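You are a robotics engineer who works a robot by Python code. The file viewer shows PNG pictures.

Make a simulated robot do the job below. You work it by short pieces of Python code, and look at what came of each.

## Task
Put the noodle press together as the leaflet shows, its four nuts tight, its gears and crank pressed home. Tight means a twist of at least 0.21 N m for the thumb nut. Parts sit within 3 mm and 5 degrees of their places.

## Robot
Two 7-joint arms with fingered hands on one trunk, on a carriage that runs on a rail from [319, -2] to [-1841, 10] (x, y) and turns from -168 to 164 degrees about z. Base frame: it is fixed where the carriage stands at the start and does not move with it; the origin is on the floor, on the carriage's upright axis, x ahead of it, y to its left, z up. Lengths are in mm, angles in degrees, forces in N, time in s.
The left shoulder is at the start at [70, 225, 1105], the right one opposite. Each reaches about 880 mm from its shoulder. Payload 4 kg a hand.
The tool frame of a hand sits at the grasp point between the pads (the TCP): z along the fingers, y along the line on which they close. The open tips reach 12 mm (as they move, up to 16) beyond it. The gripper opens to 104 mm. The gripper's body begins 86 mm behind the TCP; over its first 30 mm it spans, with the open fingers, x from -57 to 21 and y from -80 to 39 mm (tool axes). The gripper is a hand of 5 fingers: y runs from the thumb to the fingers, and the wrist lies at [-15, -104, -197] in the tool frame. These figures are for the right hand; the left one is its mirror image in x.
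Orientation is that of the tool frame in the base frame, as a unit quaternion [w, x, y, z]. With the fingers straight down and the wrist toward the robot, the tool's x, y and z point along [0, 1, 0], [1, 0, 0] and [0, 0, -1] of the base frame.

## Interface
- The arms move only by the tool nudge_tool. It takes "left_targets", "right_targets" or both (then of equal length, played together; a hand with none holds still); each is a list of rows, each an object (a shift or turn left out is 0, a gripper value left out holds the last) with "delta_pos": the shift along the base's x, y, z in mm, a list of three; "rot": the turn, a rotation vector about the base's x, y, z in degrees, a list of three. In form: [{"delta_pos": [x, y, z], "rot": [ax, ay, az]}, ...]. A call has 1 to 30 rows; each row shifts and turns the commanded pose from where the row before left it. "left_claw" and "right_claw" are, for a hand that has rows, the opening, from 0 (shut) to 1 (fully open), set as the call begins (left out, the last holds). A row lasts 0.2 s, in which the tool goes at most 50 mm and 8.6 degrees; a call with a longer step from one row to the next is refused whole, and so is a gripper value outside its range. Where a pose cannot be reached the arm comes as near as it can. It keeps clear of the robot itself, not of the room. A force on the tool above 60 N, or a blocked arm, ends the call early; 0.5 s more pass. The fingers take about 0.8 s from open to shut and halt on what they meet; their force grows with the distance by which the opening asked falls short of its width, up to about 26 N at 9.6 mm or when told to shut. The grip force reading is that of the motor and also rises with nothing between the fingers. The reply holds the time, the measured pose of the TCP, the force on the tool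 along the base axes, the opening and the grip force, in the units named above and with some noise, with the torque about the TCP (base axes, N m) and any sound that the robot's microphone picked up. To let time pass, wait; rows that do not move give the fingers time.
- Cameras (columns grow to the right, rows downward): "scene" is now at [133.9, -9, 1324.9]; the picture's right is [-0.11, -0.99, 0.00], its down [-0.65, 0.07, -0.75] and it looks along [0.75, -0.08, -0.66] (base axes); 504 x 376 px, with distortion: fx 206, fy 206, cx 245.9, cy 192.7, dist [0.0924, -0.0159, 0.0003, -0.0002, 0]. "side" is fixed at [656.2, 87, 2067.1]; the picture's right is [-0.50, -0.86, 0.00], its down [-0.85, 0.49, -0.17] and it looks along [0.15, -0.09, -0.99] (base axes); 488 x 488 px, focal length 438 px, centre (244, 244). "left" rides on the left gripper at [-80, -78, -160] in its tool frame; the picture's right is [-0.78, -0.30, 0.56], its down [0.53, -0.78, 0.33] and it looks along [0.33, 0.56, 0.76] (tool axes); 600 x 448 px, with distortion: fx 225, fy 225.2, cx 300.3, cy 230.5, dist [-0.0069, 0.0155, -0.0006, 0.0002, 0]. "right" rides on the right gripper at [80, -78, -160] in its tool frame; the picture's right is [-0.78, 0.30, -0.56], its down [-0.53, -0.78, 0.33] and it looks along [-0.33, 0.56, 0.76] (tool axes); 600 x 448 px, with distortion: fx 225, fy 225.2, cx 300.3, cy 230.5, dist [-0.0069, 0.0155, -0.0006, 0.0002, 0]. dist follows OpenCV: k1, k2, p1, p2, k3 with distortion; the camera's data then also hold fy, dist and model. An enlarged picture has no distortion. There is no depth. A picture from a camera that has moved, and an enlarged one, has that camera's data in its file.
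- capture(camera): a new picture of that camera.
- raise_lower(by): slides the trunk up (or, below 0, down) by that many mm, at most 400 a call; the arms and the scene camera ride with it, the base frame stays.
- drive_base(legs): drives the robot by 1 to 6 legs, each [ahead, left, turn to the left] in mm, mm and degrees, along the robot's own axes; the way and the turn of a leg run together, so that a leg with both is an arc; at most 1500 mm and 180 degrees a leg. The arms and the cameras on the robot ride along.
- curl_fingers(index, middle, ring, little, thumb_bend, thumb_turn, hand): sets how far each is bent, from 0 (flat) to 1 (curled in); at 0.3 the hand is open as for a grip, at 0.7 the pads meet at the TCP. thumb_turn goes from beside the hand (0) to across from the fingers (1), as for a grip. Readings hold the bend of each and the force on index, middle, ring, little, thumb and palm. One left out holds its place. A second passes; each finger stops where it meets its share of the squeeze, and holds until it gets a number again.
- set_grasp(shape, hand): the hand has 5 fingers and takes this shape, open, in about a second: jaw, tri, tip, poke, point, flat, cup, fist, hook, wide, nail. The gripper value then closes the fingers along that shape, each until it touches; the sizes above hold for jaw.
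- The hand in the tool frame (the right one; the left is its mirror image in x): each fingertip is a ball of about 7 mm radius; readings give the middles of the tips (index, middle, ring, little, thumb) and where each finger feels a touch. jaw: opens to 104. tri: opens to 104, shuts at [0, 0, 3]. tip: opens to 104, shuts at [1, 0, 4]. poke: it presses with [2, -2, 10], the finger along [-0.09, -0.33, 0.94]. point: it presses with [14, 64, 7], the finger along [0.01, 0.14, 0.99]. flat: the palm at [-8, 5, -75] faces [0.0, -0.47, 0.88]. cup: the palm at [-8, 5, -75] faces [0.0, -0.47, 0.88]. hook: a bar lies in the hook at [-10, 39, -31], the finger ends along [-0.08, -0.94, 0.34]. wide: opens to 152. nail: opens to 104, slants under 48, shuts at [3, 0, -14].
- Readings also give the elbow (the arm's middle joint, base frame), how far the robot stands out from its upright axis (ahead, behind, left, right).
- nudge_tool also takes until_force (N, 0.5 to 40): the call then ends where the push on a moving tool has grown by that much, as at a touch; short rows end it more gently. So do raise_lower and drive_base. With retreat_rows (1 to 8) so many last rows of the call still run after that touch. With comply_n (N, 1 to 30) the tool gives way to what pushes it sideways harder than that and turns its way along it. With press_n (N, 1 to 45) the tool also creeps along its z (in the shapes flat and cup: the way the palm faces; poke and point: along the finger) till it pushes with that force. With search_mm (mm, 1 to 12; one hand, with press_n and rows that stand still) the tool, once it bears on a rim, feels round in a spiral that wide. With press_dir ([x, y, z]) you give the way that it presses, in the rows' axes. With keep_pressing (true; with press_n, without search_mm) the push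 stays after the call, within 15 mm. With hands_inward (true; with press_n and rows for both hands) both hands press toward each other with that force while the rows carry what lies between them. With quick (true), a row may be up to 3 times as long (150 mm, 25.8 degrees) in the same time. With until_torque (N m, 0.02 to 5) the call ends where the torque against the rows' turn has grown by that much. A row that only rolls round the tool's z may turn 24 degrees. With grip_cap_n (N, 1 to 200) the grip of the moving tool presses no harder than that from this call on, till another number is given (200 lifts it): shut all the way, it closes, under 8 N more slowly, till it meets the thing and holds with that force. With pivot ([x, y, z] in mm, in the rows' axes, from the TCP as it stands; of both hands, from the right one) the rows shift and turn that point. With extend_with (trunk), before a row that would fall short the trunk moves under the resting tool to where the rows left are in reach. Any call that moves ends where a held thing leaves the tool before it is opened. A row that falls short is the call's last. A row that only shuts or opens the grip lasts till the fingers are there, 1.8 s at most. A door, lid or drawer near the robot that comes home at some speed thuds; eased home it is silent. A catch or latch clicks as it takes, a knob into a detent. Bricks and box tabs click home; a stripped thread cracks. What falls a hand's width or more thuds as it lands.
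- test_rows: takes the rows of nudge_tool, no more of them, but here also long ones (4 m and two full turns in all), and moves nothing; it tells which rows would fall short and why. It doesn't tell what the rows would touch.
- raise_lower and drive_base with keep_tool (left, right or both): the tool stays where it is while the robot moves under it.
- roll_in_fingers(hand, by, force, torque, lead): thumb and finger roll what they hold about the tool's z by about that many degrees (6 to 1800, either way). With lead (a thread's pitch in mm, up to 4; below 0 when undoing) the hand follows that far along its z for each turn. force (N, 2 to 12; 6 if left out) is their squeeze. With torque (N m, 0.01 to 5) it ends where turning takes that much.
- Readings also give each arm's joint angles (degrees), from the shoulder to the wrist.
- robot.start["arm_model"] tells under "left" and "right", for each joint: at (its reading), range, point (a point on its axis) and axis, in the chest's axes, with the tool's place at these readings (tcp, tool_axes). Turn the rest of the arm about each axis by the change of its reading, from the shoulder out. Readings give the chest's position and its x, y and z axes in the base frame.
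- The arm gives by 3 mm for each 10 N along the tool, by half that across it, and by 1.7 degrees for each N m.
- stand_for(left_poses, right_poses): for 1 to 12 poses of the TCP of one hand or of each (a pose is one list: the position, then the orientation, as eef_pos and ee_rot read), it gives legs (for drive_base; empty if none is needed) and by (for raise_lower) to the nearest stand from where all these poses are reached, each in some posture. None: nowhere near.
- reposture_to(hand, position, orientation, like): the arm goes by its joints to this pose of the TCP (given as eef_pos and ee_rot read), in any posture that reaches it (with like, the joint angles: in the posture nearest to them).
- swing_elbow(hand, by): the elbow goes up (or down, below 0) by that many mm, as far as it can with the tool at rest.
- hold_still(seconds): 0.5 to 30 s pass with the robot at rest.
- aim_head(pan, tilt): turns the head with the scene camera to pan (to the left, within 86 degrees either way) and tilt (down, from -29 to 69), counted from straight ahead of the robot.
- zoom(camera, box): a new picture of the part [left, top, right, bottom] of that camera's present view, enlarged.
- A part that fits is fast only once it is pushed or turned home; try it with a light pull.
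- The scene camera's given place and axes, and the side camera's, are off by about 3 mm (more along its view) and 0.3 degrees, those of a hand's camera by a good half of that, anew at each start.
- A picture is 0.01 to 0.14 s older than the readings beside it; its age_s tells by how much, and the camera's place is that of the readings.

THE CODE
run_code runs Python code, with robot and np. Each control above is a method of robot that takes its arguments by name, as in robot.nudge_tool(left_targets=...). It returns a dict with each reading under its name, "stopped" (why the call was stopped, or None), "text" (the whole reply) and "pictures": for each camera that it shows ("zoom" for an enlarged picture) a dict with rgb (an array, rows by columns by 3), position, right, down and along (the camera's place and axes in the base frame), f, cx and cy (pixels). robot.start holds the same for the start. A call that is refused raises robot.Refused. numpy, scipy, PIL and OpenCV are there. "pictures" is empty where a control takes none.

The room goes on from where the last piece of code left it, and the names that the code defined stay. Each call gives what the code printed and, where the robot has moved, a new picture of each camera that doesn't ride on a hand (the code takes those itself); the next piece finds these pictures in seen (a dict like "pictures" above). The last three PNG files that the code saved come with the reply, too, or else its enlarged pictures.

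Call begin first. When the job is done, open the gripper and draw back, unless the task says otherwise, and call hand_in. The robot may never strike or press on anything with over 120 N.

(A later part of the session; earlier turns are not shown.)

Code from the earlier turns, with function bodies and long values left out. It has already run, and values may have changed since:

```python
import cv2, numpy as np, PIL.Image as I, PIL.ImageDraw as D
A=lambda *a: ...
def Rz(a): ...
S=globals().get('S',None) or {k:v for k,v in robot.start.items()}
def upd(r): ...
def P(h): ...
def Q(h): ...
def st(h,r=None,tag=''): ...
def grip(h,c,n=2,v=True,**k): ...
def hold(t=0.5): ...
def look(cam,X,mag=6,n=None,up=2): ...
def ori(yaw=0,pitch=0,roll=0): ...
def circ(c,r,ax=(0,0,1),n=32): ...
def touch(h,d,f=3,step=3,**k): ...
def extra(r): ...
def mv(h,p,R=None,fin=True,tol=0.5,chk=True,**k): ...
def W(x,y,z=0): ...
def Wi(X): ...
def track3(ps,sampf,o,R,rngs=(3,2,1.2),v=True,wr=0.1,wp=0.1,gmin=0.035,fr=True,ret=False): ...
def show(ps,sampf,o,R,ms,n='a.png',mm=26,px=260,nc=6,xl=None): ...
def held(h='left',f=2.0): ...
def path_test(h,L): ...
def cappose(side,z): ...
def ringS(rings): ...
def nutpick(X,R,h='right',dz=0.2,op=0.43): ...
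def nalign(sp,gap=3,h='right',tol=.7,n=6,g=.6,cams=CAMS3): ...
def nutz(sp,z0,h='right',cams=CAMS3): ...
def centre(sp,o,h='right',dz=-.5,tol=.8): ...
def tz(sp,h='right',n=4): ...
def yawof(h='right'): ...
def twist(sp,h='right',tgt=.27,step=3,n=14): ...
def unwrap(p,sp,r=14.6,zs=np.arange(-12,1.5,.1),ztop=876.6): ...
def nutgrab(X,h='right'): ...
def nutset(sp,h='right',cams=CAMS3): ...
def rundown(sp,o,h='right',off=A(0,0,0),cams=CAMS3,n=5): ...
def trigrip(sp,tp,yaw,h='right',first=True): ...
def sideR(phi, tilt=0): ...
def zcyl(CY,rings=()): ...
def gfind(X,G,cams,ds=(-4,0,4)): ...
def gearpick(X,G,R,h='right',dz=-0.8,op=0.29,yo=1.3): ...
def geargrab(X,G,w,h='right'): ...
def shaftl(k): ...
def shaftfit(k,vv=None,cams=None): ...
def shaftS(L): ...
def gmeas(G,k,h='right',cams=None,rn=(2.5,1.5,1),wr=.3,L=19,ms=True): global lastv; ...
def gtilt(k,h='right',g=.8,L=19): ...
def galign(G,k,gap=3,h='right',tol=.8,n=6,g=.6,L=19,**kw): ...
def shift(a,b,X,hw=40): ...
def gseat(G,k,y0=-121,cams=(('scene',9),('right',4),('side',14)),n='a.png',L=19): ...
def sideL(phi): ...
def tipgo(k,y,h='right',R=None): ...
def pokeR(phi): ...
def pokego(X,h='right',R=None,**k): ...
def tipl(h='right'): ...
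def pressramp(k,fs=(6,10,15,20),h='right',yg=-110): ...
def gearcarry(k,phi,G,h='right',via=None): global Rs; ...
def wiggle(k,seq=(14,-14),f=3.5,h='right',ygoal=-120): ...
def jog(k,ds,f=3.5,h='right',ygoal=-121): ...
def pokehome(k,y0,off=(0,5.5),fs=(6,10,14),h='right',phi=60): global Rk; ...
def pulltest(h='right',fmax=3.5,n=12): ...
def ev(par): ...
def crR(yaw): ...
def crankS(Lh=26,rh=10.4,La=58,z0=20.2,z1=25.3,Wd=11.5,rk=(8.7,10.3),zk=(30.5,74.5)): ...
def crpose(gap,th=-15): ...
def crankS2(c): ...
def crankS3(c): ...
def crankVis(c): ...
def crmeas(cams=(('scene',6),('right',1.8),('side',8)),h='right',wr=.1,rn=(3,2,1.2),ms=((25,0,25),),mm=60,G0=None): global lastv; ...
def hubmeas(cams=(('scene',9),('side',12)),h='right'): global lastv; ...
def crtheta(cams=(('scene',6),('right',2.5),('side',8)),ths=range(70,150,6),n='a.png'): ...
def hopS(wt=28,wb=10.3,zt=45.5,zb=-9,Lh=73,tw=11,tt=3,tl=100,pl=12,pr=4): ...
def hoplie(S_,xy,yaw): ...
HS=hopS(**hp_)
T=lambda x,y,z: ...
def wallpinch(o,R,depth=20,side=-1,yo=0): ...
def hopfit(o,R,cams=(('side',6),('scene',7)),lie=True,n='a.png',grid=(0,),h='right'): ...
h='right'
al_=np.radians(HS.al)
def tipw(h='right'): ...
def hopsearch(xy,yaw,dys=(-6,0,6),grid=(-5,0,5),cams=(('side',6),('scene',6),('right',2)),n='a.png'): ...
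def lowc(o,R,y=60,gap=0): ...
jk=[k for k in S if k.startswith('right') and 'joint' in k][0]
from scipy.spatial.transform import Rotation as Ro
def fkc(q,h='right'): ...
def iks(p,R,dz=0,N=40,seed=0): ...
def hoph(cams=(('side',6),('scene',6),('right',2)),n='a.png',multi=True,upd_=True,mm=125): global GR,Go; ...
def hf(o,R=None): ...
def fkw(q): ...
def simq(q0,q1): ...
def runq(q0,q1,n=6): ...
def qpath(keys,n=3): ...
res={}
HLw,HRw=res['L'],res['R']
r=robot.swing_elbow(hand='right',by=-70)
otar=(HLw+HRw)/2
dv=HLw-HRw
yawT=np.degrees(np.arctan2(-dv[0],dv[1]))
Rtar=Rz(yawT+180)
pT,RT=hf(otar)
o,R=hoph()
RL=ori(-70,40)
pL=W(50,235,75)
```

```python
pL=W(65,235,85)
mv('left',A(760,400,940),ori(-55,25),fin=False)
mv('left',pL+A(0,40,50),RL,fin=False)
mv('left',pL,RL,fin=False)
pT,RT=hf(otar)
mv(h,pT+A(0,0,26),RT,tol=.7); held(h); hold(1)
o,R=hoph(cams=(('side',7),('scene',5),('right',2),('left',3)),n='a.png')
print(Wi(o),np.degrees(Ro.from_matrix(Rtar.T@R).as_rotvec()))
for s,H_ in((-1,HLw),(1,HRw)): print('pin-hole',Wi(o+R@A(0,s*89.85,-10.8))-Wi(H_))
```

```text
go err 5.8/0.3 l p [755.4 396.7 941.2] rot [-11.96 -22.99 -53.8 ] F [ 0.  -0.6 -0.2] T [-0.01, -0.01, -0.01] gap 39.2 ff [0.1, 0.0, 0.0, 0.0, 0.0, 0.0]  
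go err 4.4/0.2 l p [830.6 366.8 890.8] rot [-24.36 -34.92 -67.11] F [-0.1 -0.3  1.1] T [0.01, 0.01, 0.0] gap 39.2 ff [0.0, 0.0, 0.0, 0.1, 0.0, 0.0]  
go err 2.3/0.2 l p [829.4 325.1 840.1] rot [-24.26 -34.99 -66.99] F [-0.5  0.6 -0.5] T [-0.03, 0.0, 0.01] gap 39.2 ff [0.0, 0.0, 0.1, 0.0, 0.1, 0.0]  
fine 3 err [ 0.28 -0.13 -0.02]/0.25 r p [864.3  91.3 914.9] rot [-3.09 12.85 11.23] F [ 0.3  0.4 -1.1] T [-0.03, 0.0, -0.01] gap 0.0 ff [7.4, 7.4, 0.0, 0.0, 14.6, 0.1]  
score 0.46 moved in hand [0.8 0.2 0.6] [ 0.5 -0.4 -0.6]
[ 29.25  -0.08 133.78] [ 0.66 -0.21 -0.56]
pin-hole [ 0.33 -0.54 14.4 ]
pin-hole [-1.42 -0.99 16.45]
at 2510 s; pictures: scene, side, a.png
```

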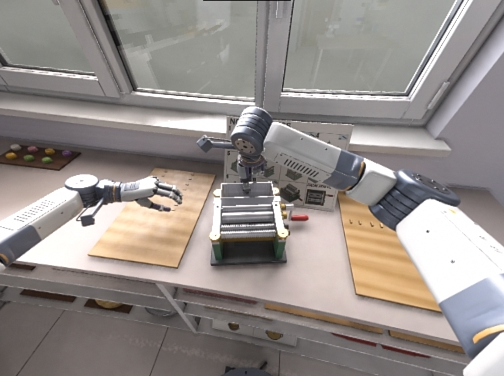

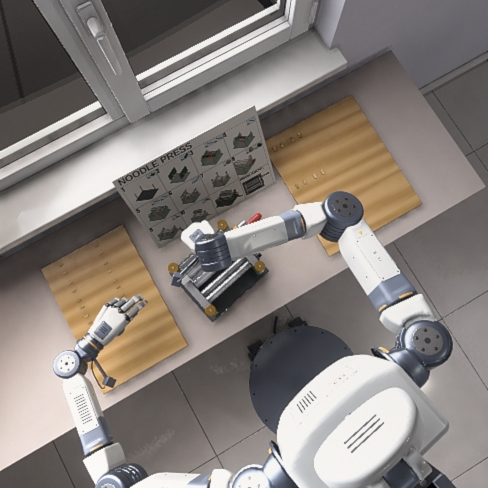

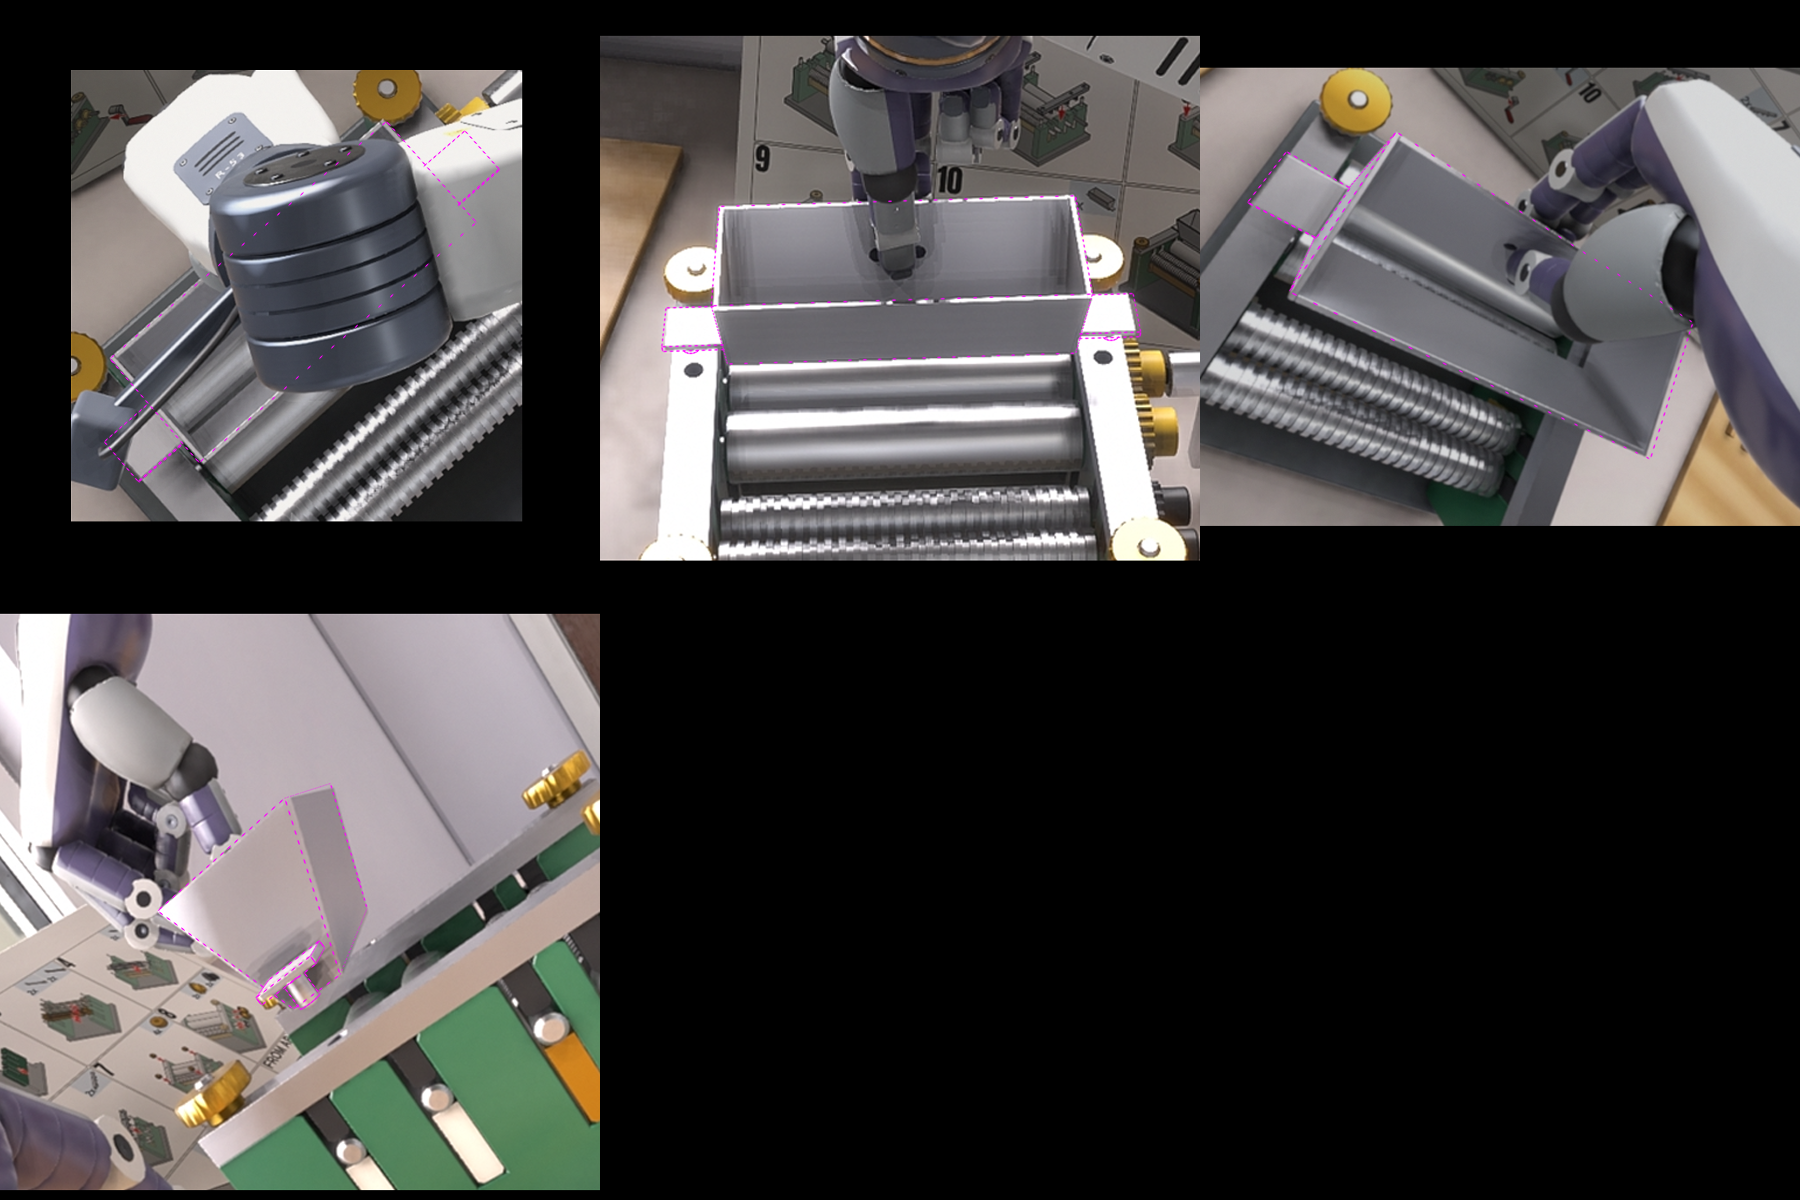

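```python
def pins(o,R):
    for s,H_ in((-1,HLw),(1,HRw)): print(' pin-hole','L' if s<0 else 'R',(Wi(o+R@A(0,s*89.85,-10.8))-Wi(H_)).round(2))
def closeup(o,R,n='b.png'):
    ims=[]
    for c,X,m,hw in(('left',HLw,10,22),('scene',HLw,12,22),('scene',HRw,12,22),('right',HLw,5,30)):
        p=look(c,X+A(0,0,6),m,None,1.2)
        L=[circ(H_,4.5) for H_ in(HLw,HRw)]+[circ(o+R@A(0,s*89.85,-10),4,R[:,2]) for s in(-1,1)]
        ims.append(p)
    from PIL import Image
    out=[np.array(Image.fromarray(p['rgb']).resize((640,480))) for p in ims]
    Image.fromarray(np.vstack([np.hstack(out[:2]),np.hstack(out[2:])])).save(n)
pT,RT=hf(otar)
mv(h,pT+A(0,0,14),RT,tol=.4); held(h); hold(1)
C4=(('side',7),('scene',5),('right',2),('left',4))
o,R=hoph(cams=C4,n='a.png',multi=False)
print(Wi(o),np.degrees(Ro.from_matrix(Rtar.T@R).as_rotvec())); pins(o,R)
closeup(o,R)
```

```text
fine 5 err [-0.48 -0.25  0.79]/0.08 r p [864.1  91.5 903.3] rot [-2.52 12.77 11.87] F [ 0.  -0.3 -1.5] T [-0.01, 0.02, 0.02] gap 0.0 ff [7.4, 7.4, 0.1, 0.1, 14.6, 0.1]  
score 0.39 moved in hand [-0.2 -0.7 -2.1] [-0.7  0.  -0. ]
[ 29.52   1.01 120.11] [-0.69 -0.07  0.01]
 pin-hole L [-0.26  0.81  2.84]
 pin-hole R [-0.23  0.34  0.67]
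at 2515 s; pictures: scene, side, a.png, b.png
```

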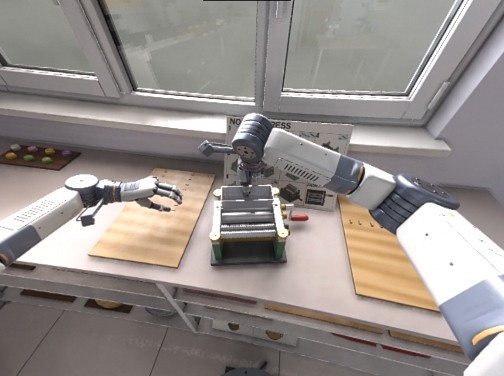

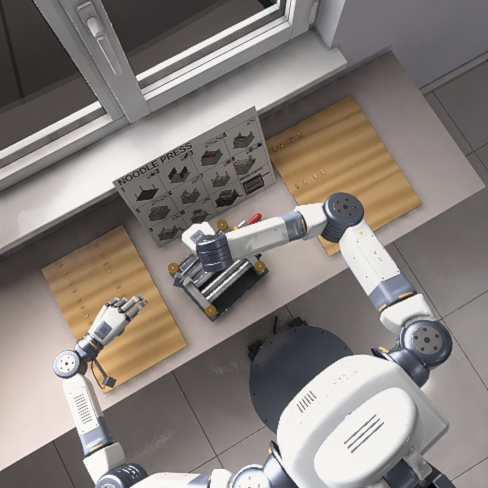

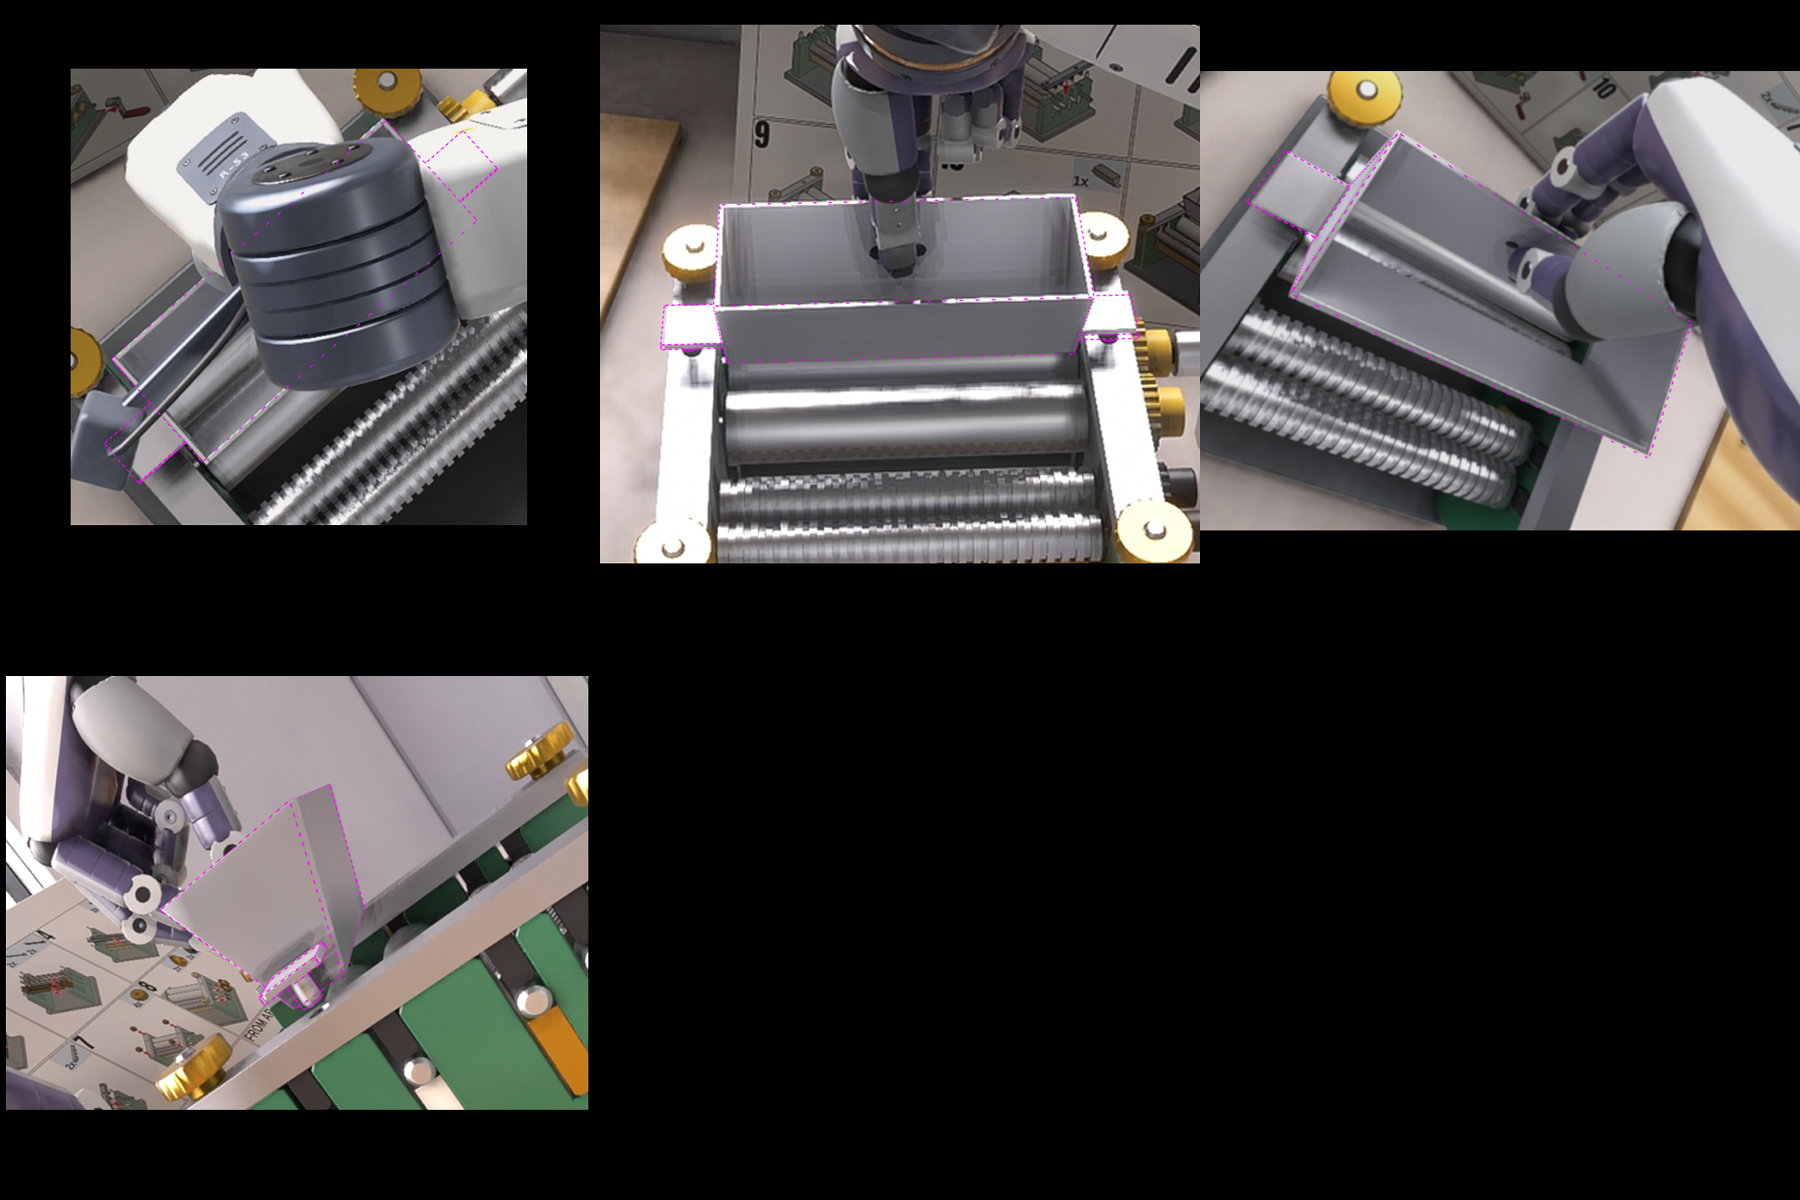

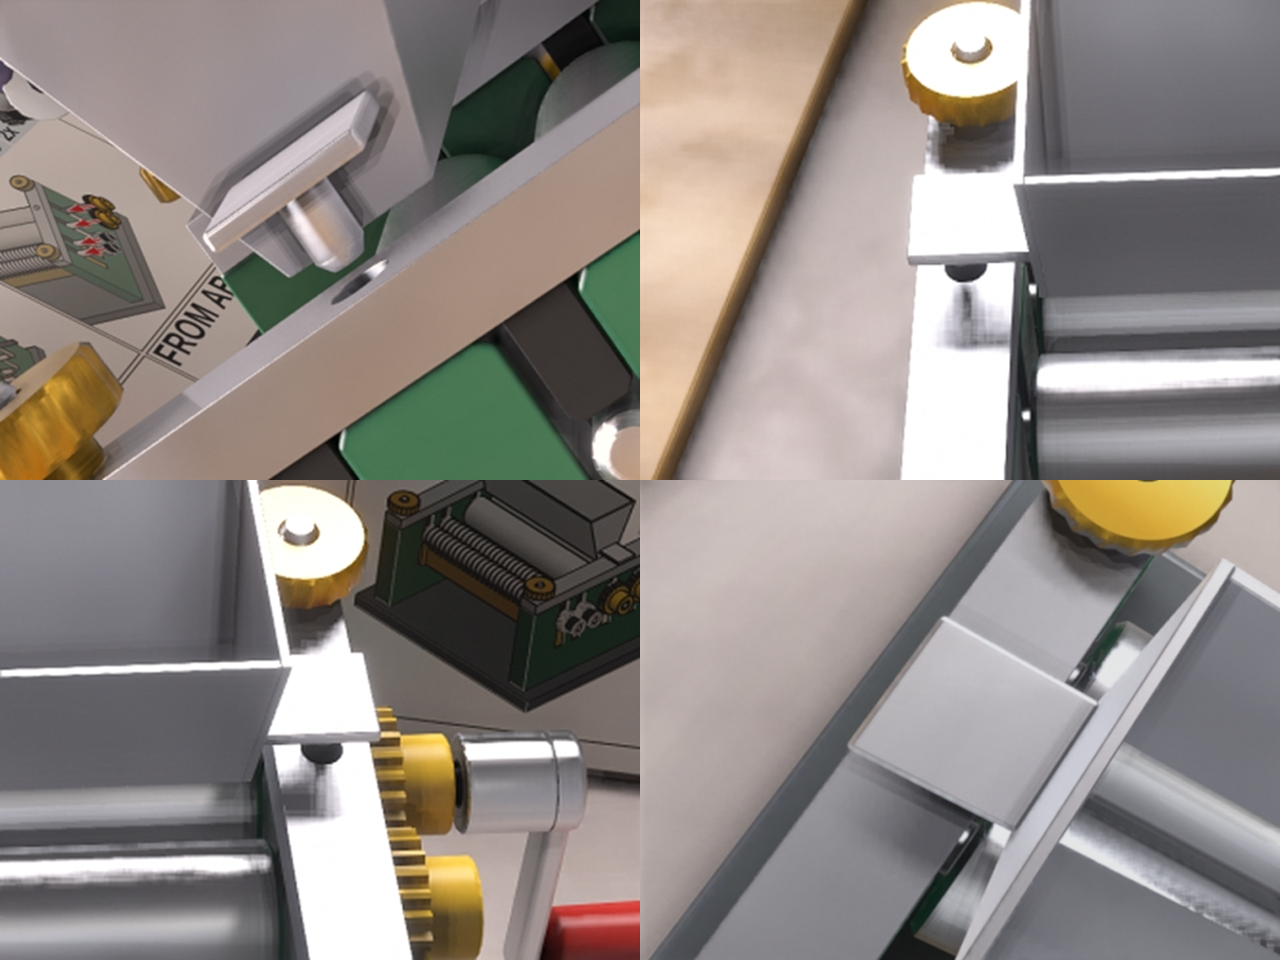

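```python
z0=P(h)[2]
r=touch(h,A(0,0,-7),f=3,step=1.5); print(z0-P(h)[2]); extra(r)
if not r['stopped']:
    r=touch(h,A(0,0,-10),f=3,step=1.5); print(z0-P(h)[2],r['stopped']); extra(r)
hold(.6); st(h)
o,R=hoph(cams=C4,n='a.png',multi=False)
print(Wi(o),np.degrees(Ro.from_matrix(Rtar.T@R).as_rotvec())); pins(o,R)
closeup(o,R)
```

```text
touch r p [864.3  91.7 895.5] rot [-2.52 12.77 11.87] F [ 0.  -0.2 -0.8] T [-0.02, -0.03, -0.01] gap 0.0 ff [6.6, 6.7, 0.0, 0.0, 13.1, 0.0]  
7.600000000000023
touch r p [864.1  93.2 888.6] rot [-2.52 12.77 11.87] F [ 0.  -0.7  0.1] T [0.02, -0.02, -0.02] gap 0.0 ff [6.9, 7.0, 0.1, 0.1, 13.8, 0.0] STOP stopped in row 7 (right hand): the force on the tool changed by as much as was asked; the commanded pose now lies on the row's line, as far along as the tool got 
14.5 stopped in row 7 (right hand): the force on the tool changed by as much as was asked; the commanded pose now lies on the row's line, as far along as the tool got
 r p [864.2  93.2 888.6] rot [-2.52 12.77 11.87] F [ 0.2  0.7 -0.1] T [-0.01, -0.01, 0.01] gap 0.0 ff [6.7, 7.0, 0.1, 0.0, 13.8, 0.1]  
score 0.40 moved in hand [0.8 1.2 1.2] [ 0.3 -0.3  0.1]
[ 29.12   1.51 106.85] [-0.38 -0.39  0.14]
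 pin-hole L [ -0.92   1.26 -10.91]
 pin-hole R [ -0.49   0.78 -12.11]
at 2519 s; pictures: scene, side, a.png, b.png
```

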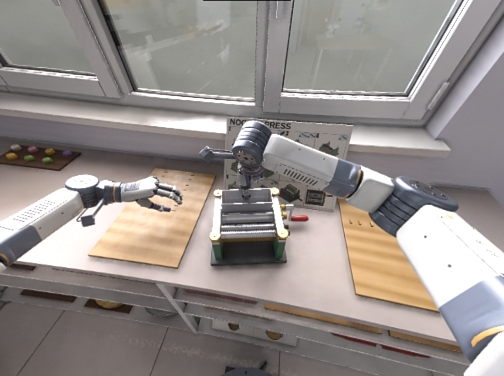

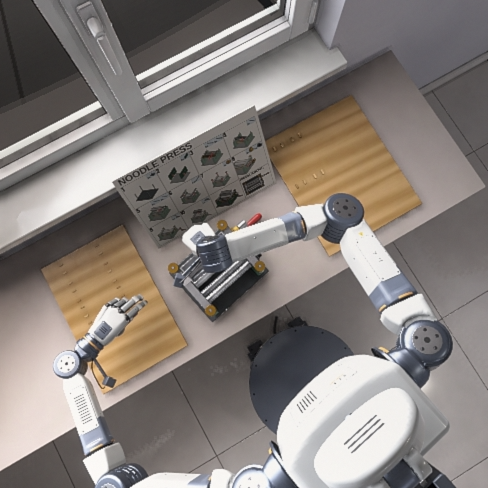

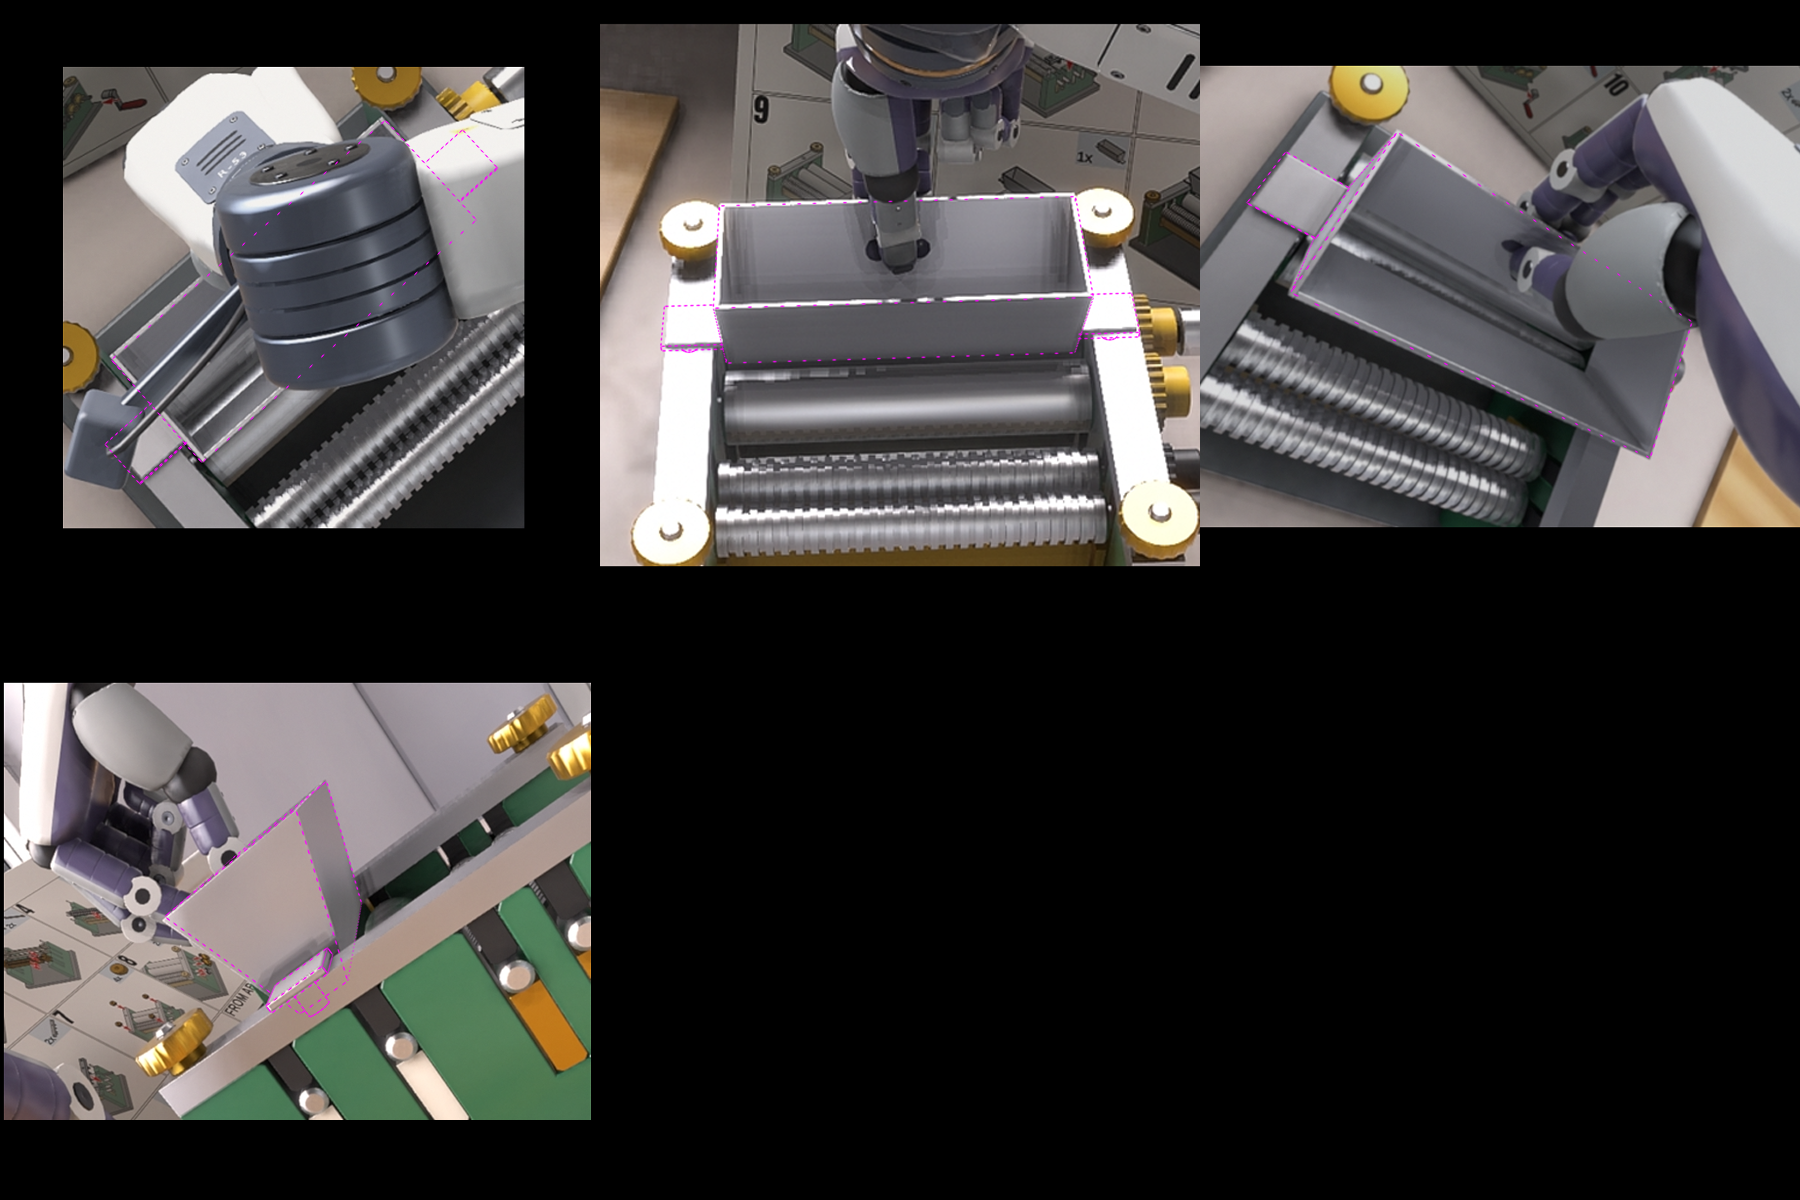

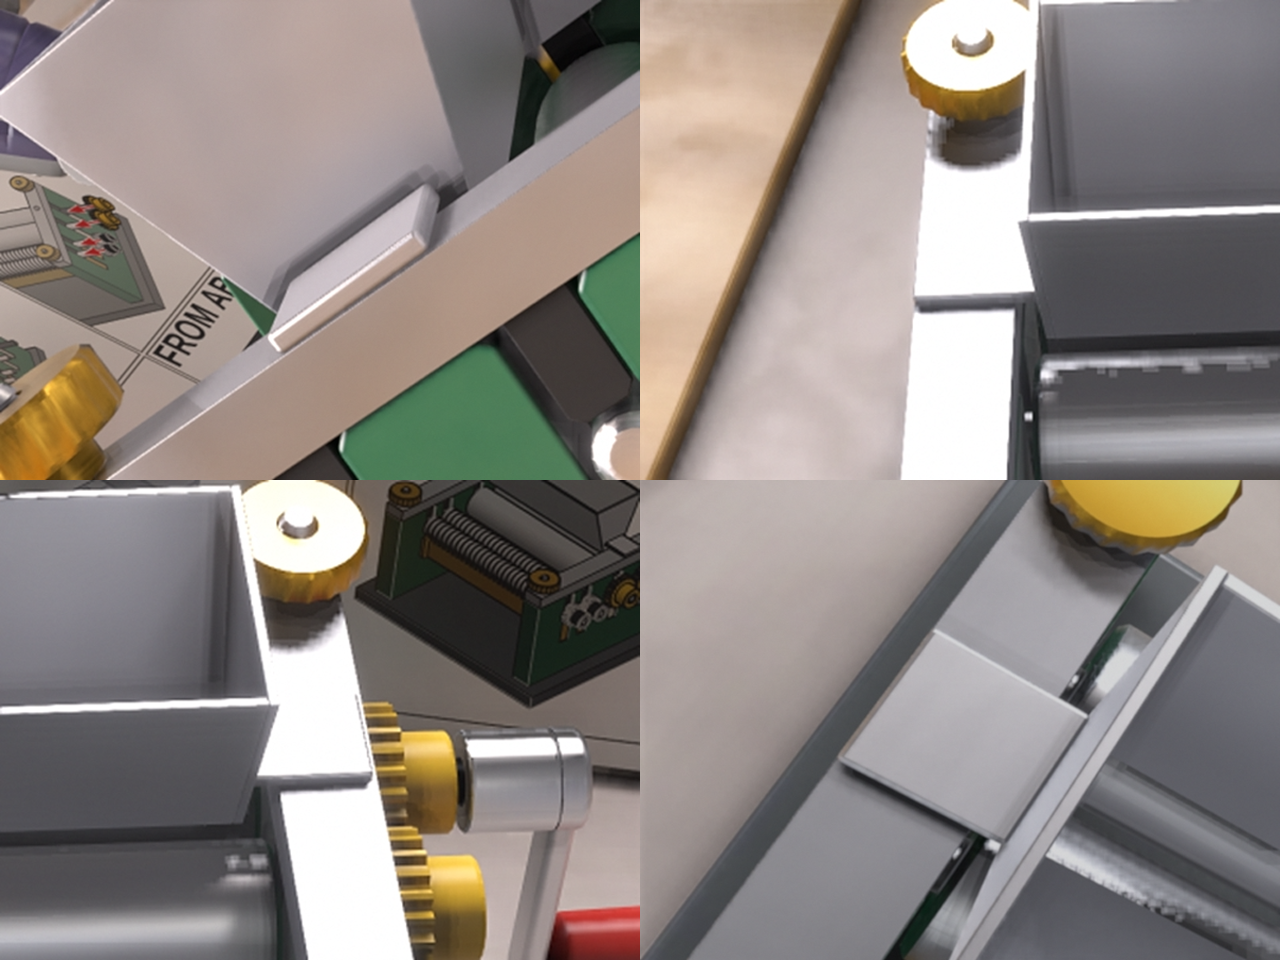

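```python
z1=P(h)[2]
r=touch(h,A(0,0,-4),f=4,step=1); print(z1-P(h)[2]); extra(r)
hold(.6); st(h)
grip(h,0.15,n=4,grip_cap_n=4)
print(S[h+'_fingertips'])
sdir=Rtar@A(-np.sin(al_),0,np.cos(al_)); print(sdir)
r=touch(h,sdir*40,f=2.5,step=3)
st(h)
```

```text
touch r p [864.5  93.3 888.4] rot [-2.52 12.94 11.96] F [0.3 0.  1.2] T [-0.01, 0.01, -0.04] gap 0.0 ff [6.9, 7.1, 0.1, 0.0, 14.0, 0.1] STOP stopped in row 4 (right hand): the force on the tool changed by as much as was asked; the commanded pose now lies on the row's line, as far along as the tool got 
0.20000000000004547
 r p [863.7  93.2 888.6] rot [-2.6  12.86 11.8 ] F [0.4 0.5 1.4] T [-0.03, -0.02, -0.01] gap 0.0 ff [7.0, 7.3, 0.0, 0.0, 13.9, 0.0]  
grip r p [863.7  91.8 887.7] rot [-2.52 12.77 11.87] F ('mean', [0.45, -0.07, 0.58]) T [-0.01, 0.01, -0.01] gap 17.6 ff [0.1, 0.0, 0.0, 0.1, 0.1, 0.1]  
[[9.0, 14.9, 4.3], [-8.8, 14.5, 4.7], [-25.1, -7.4, -54.3], [-35.7, -8.8, -61.7], [0.1, -15.8, 2.2]]
[0.3  0.06 0.95]
touch r p [876.4  92.2 926. ] rot [-2.52 12.77 11.87] F [-1.4 -1.2  0.1] T [0.01, 0.01, -0.04] gap 17.6 ff [0.1, 0.0, 0.1, 0.0, 0.0, 0.0]  
 r p [876.4  92.2 926. ] rot [-2.52 12.77 11.87] F [-1.4 -1.2  0.1] T [0.01, 0.01, -0.04] gap 17.6 ff [0.1, 0.0, 0.1, 0.0, 0.0, 0.0]
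at 2527 s; pictures: scene, side
```

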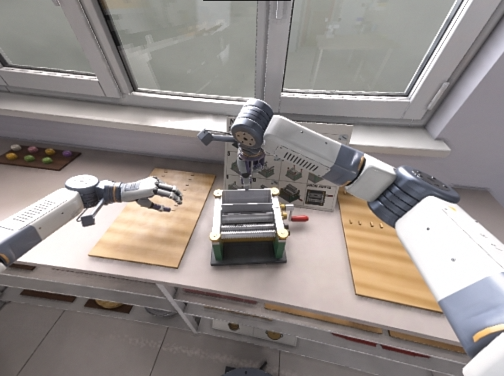

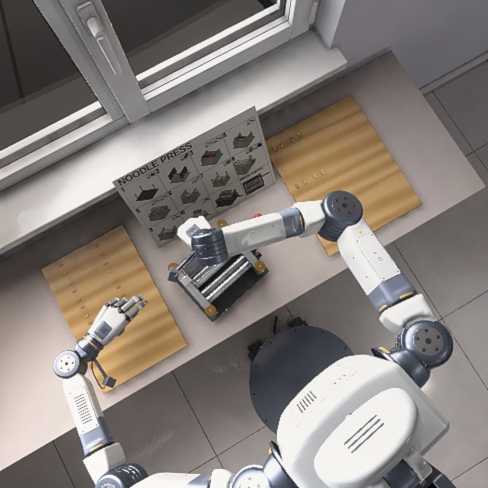

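```python
mv(h,P(h)+A(-5,0,50),Q(h),fin=False)
mv(h,A(840,-120,980),ori(20,5),fin=False)
mv(h,A(800,-250,930),ori(45,20),fin=False)
print(S[jk]); hold(1)
vv=[look(c,otar+A(0,0,10),m,None,1.4) for c,m in(('side',7),('scene',5),('left',4),('right',4))]
o,R,s=track3(vv[:3],HS,otar,Rtar,rngs=(3,2,1.2),fr=False,v=False,ret=True)
print('hopper',Wi(o),'target',Wi(otar),'tilt',np.degrees(Ro.from_matrix(Rtar.T@R).as_rotvec()),s)
show(vv,HS,o,R,((0,0,10),),'a.png',px=700,nc=2,mm=135)
```

```text
go err 1.5/0.0 r p [870.7  93.4 975.4] rot [-2.52 12.77 11.87] F [-0.3 -0.1 -0.1] T [0.04, 0.03, 0.01] gap 17.6 ff [0.0, 0.0, 0.0, 0.1, 0.0, 0.0]  
go err 2.5/0.3 r p [ 839.8 -117.5  980. ] rot [ 0.98 -5.05 19.71] F [ 0.7  0.9 -0.3] T [0.0, -0.03, 0.02] gap 17.6 ff [0.1, 0.0, 0.1, 0.0, 0.1, 0.0]  
go err 1.6/0.3 r p [ 800.7 -250.7  931.3] rot [  7.69 -19.22  44.62] F [ 0.2 -0.2  0.1] T [0.02, -0.01, 0.04] gap 17.6 ff [0.1, 0.0, 0.0, 0.0, 0.0, 0.0]  
[48.1, 103.6, -65.3, 127.9, 111.4, -15.8, -27.8]
hopper [ 29.14   1.11 107.12] target [ 29.75   0.56 107.6 ] tilt [-0.19 -0.9   0.08] 0.4707692307692308
at 2532 s; pictures: scene, side, a.png
```

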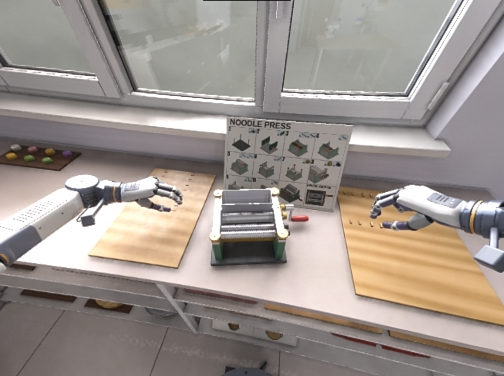

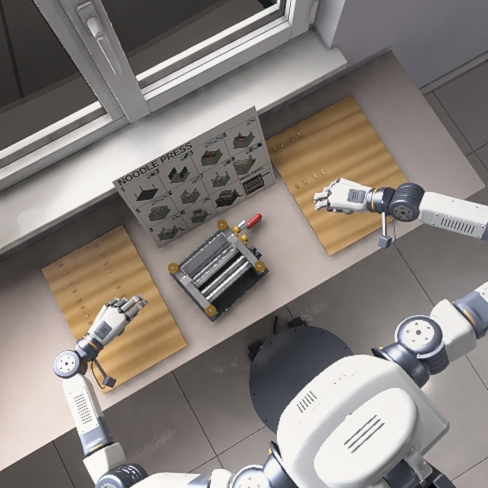

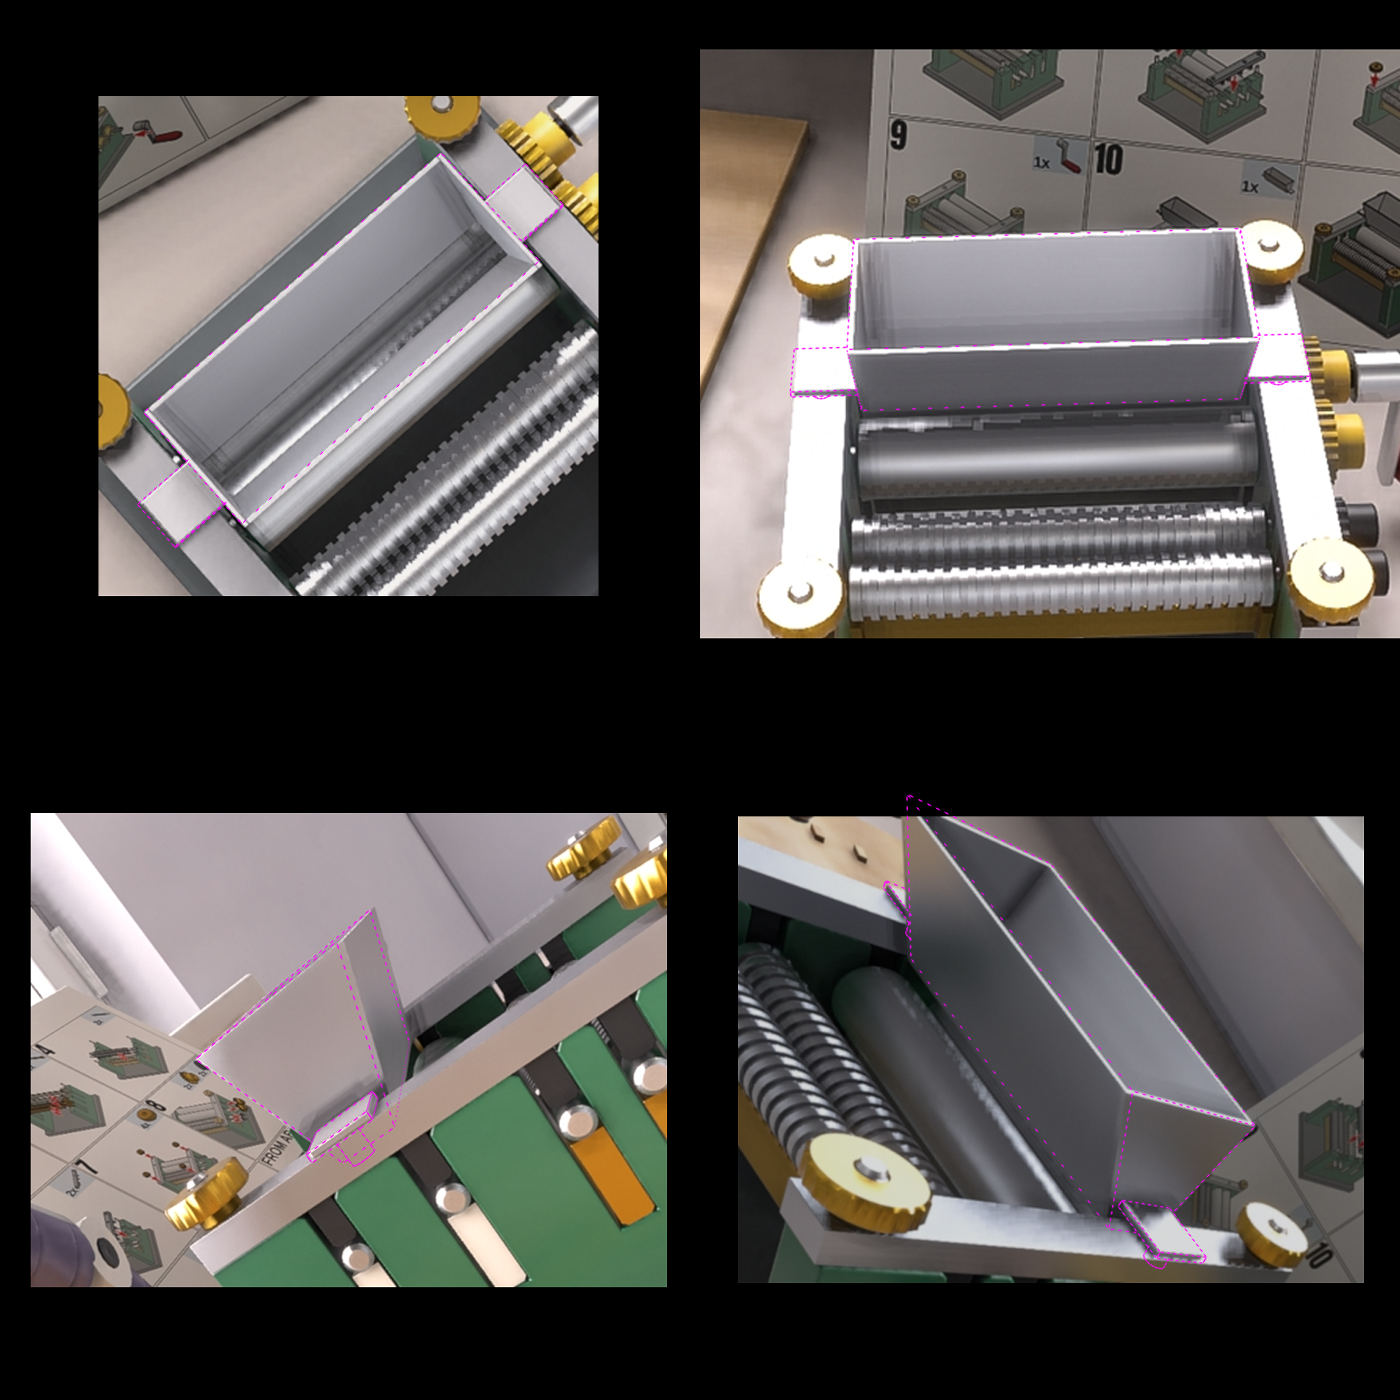

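```python
th,oc,Rc=crtheta(n='a.png')
look('right',W(0,-110,60),2.2,'b.png',2)
look('scene',W(20,-20,60),3.6,'c.png',2.4)
```

```text
score 0.46 o [  46.51 -124.76   72.69] theta 93.5 axis [-0.    0.17] handle [  42.99 -179.59   14.64]
at 2532 s; pictures: a.png, b.png, c.png
```

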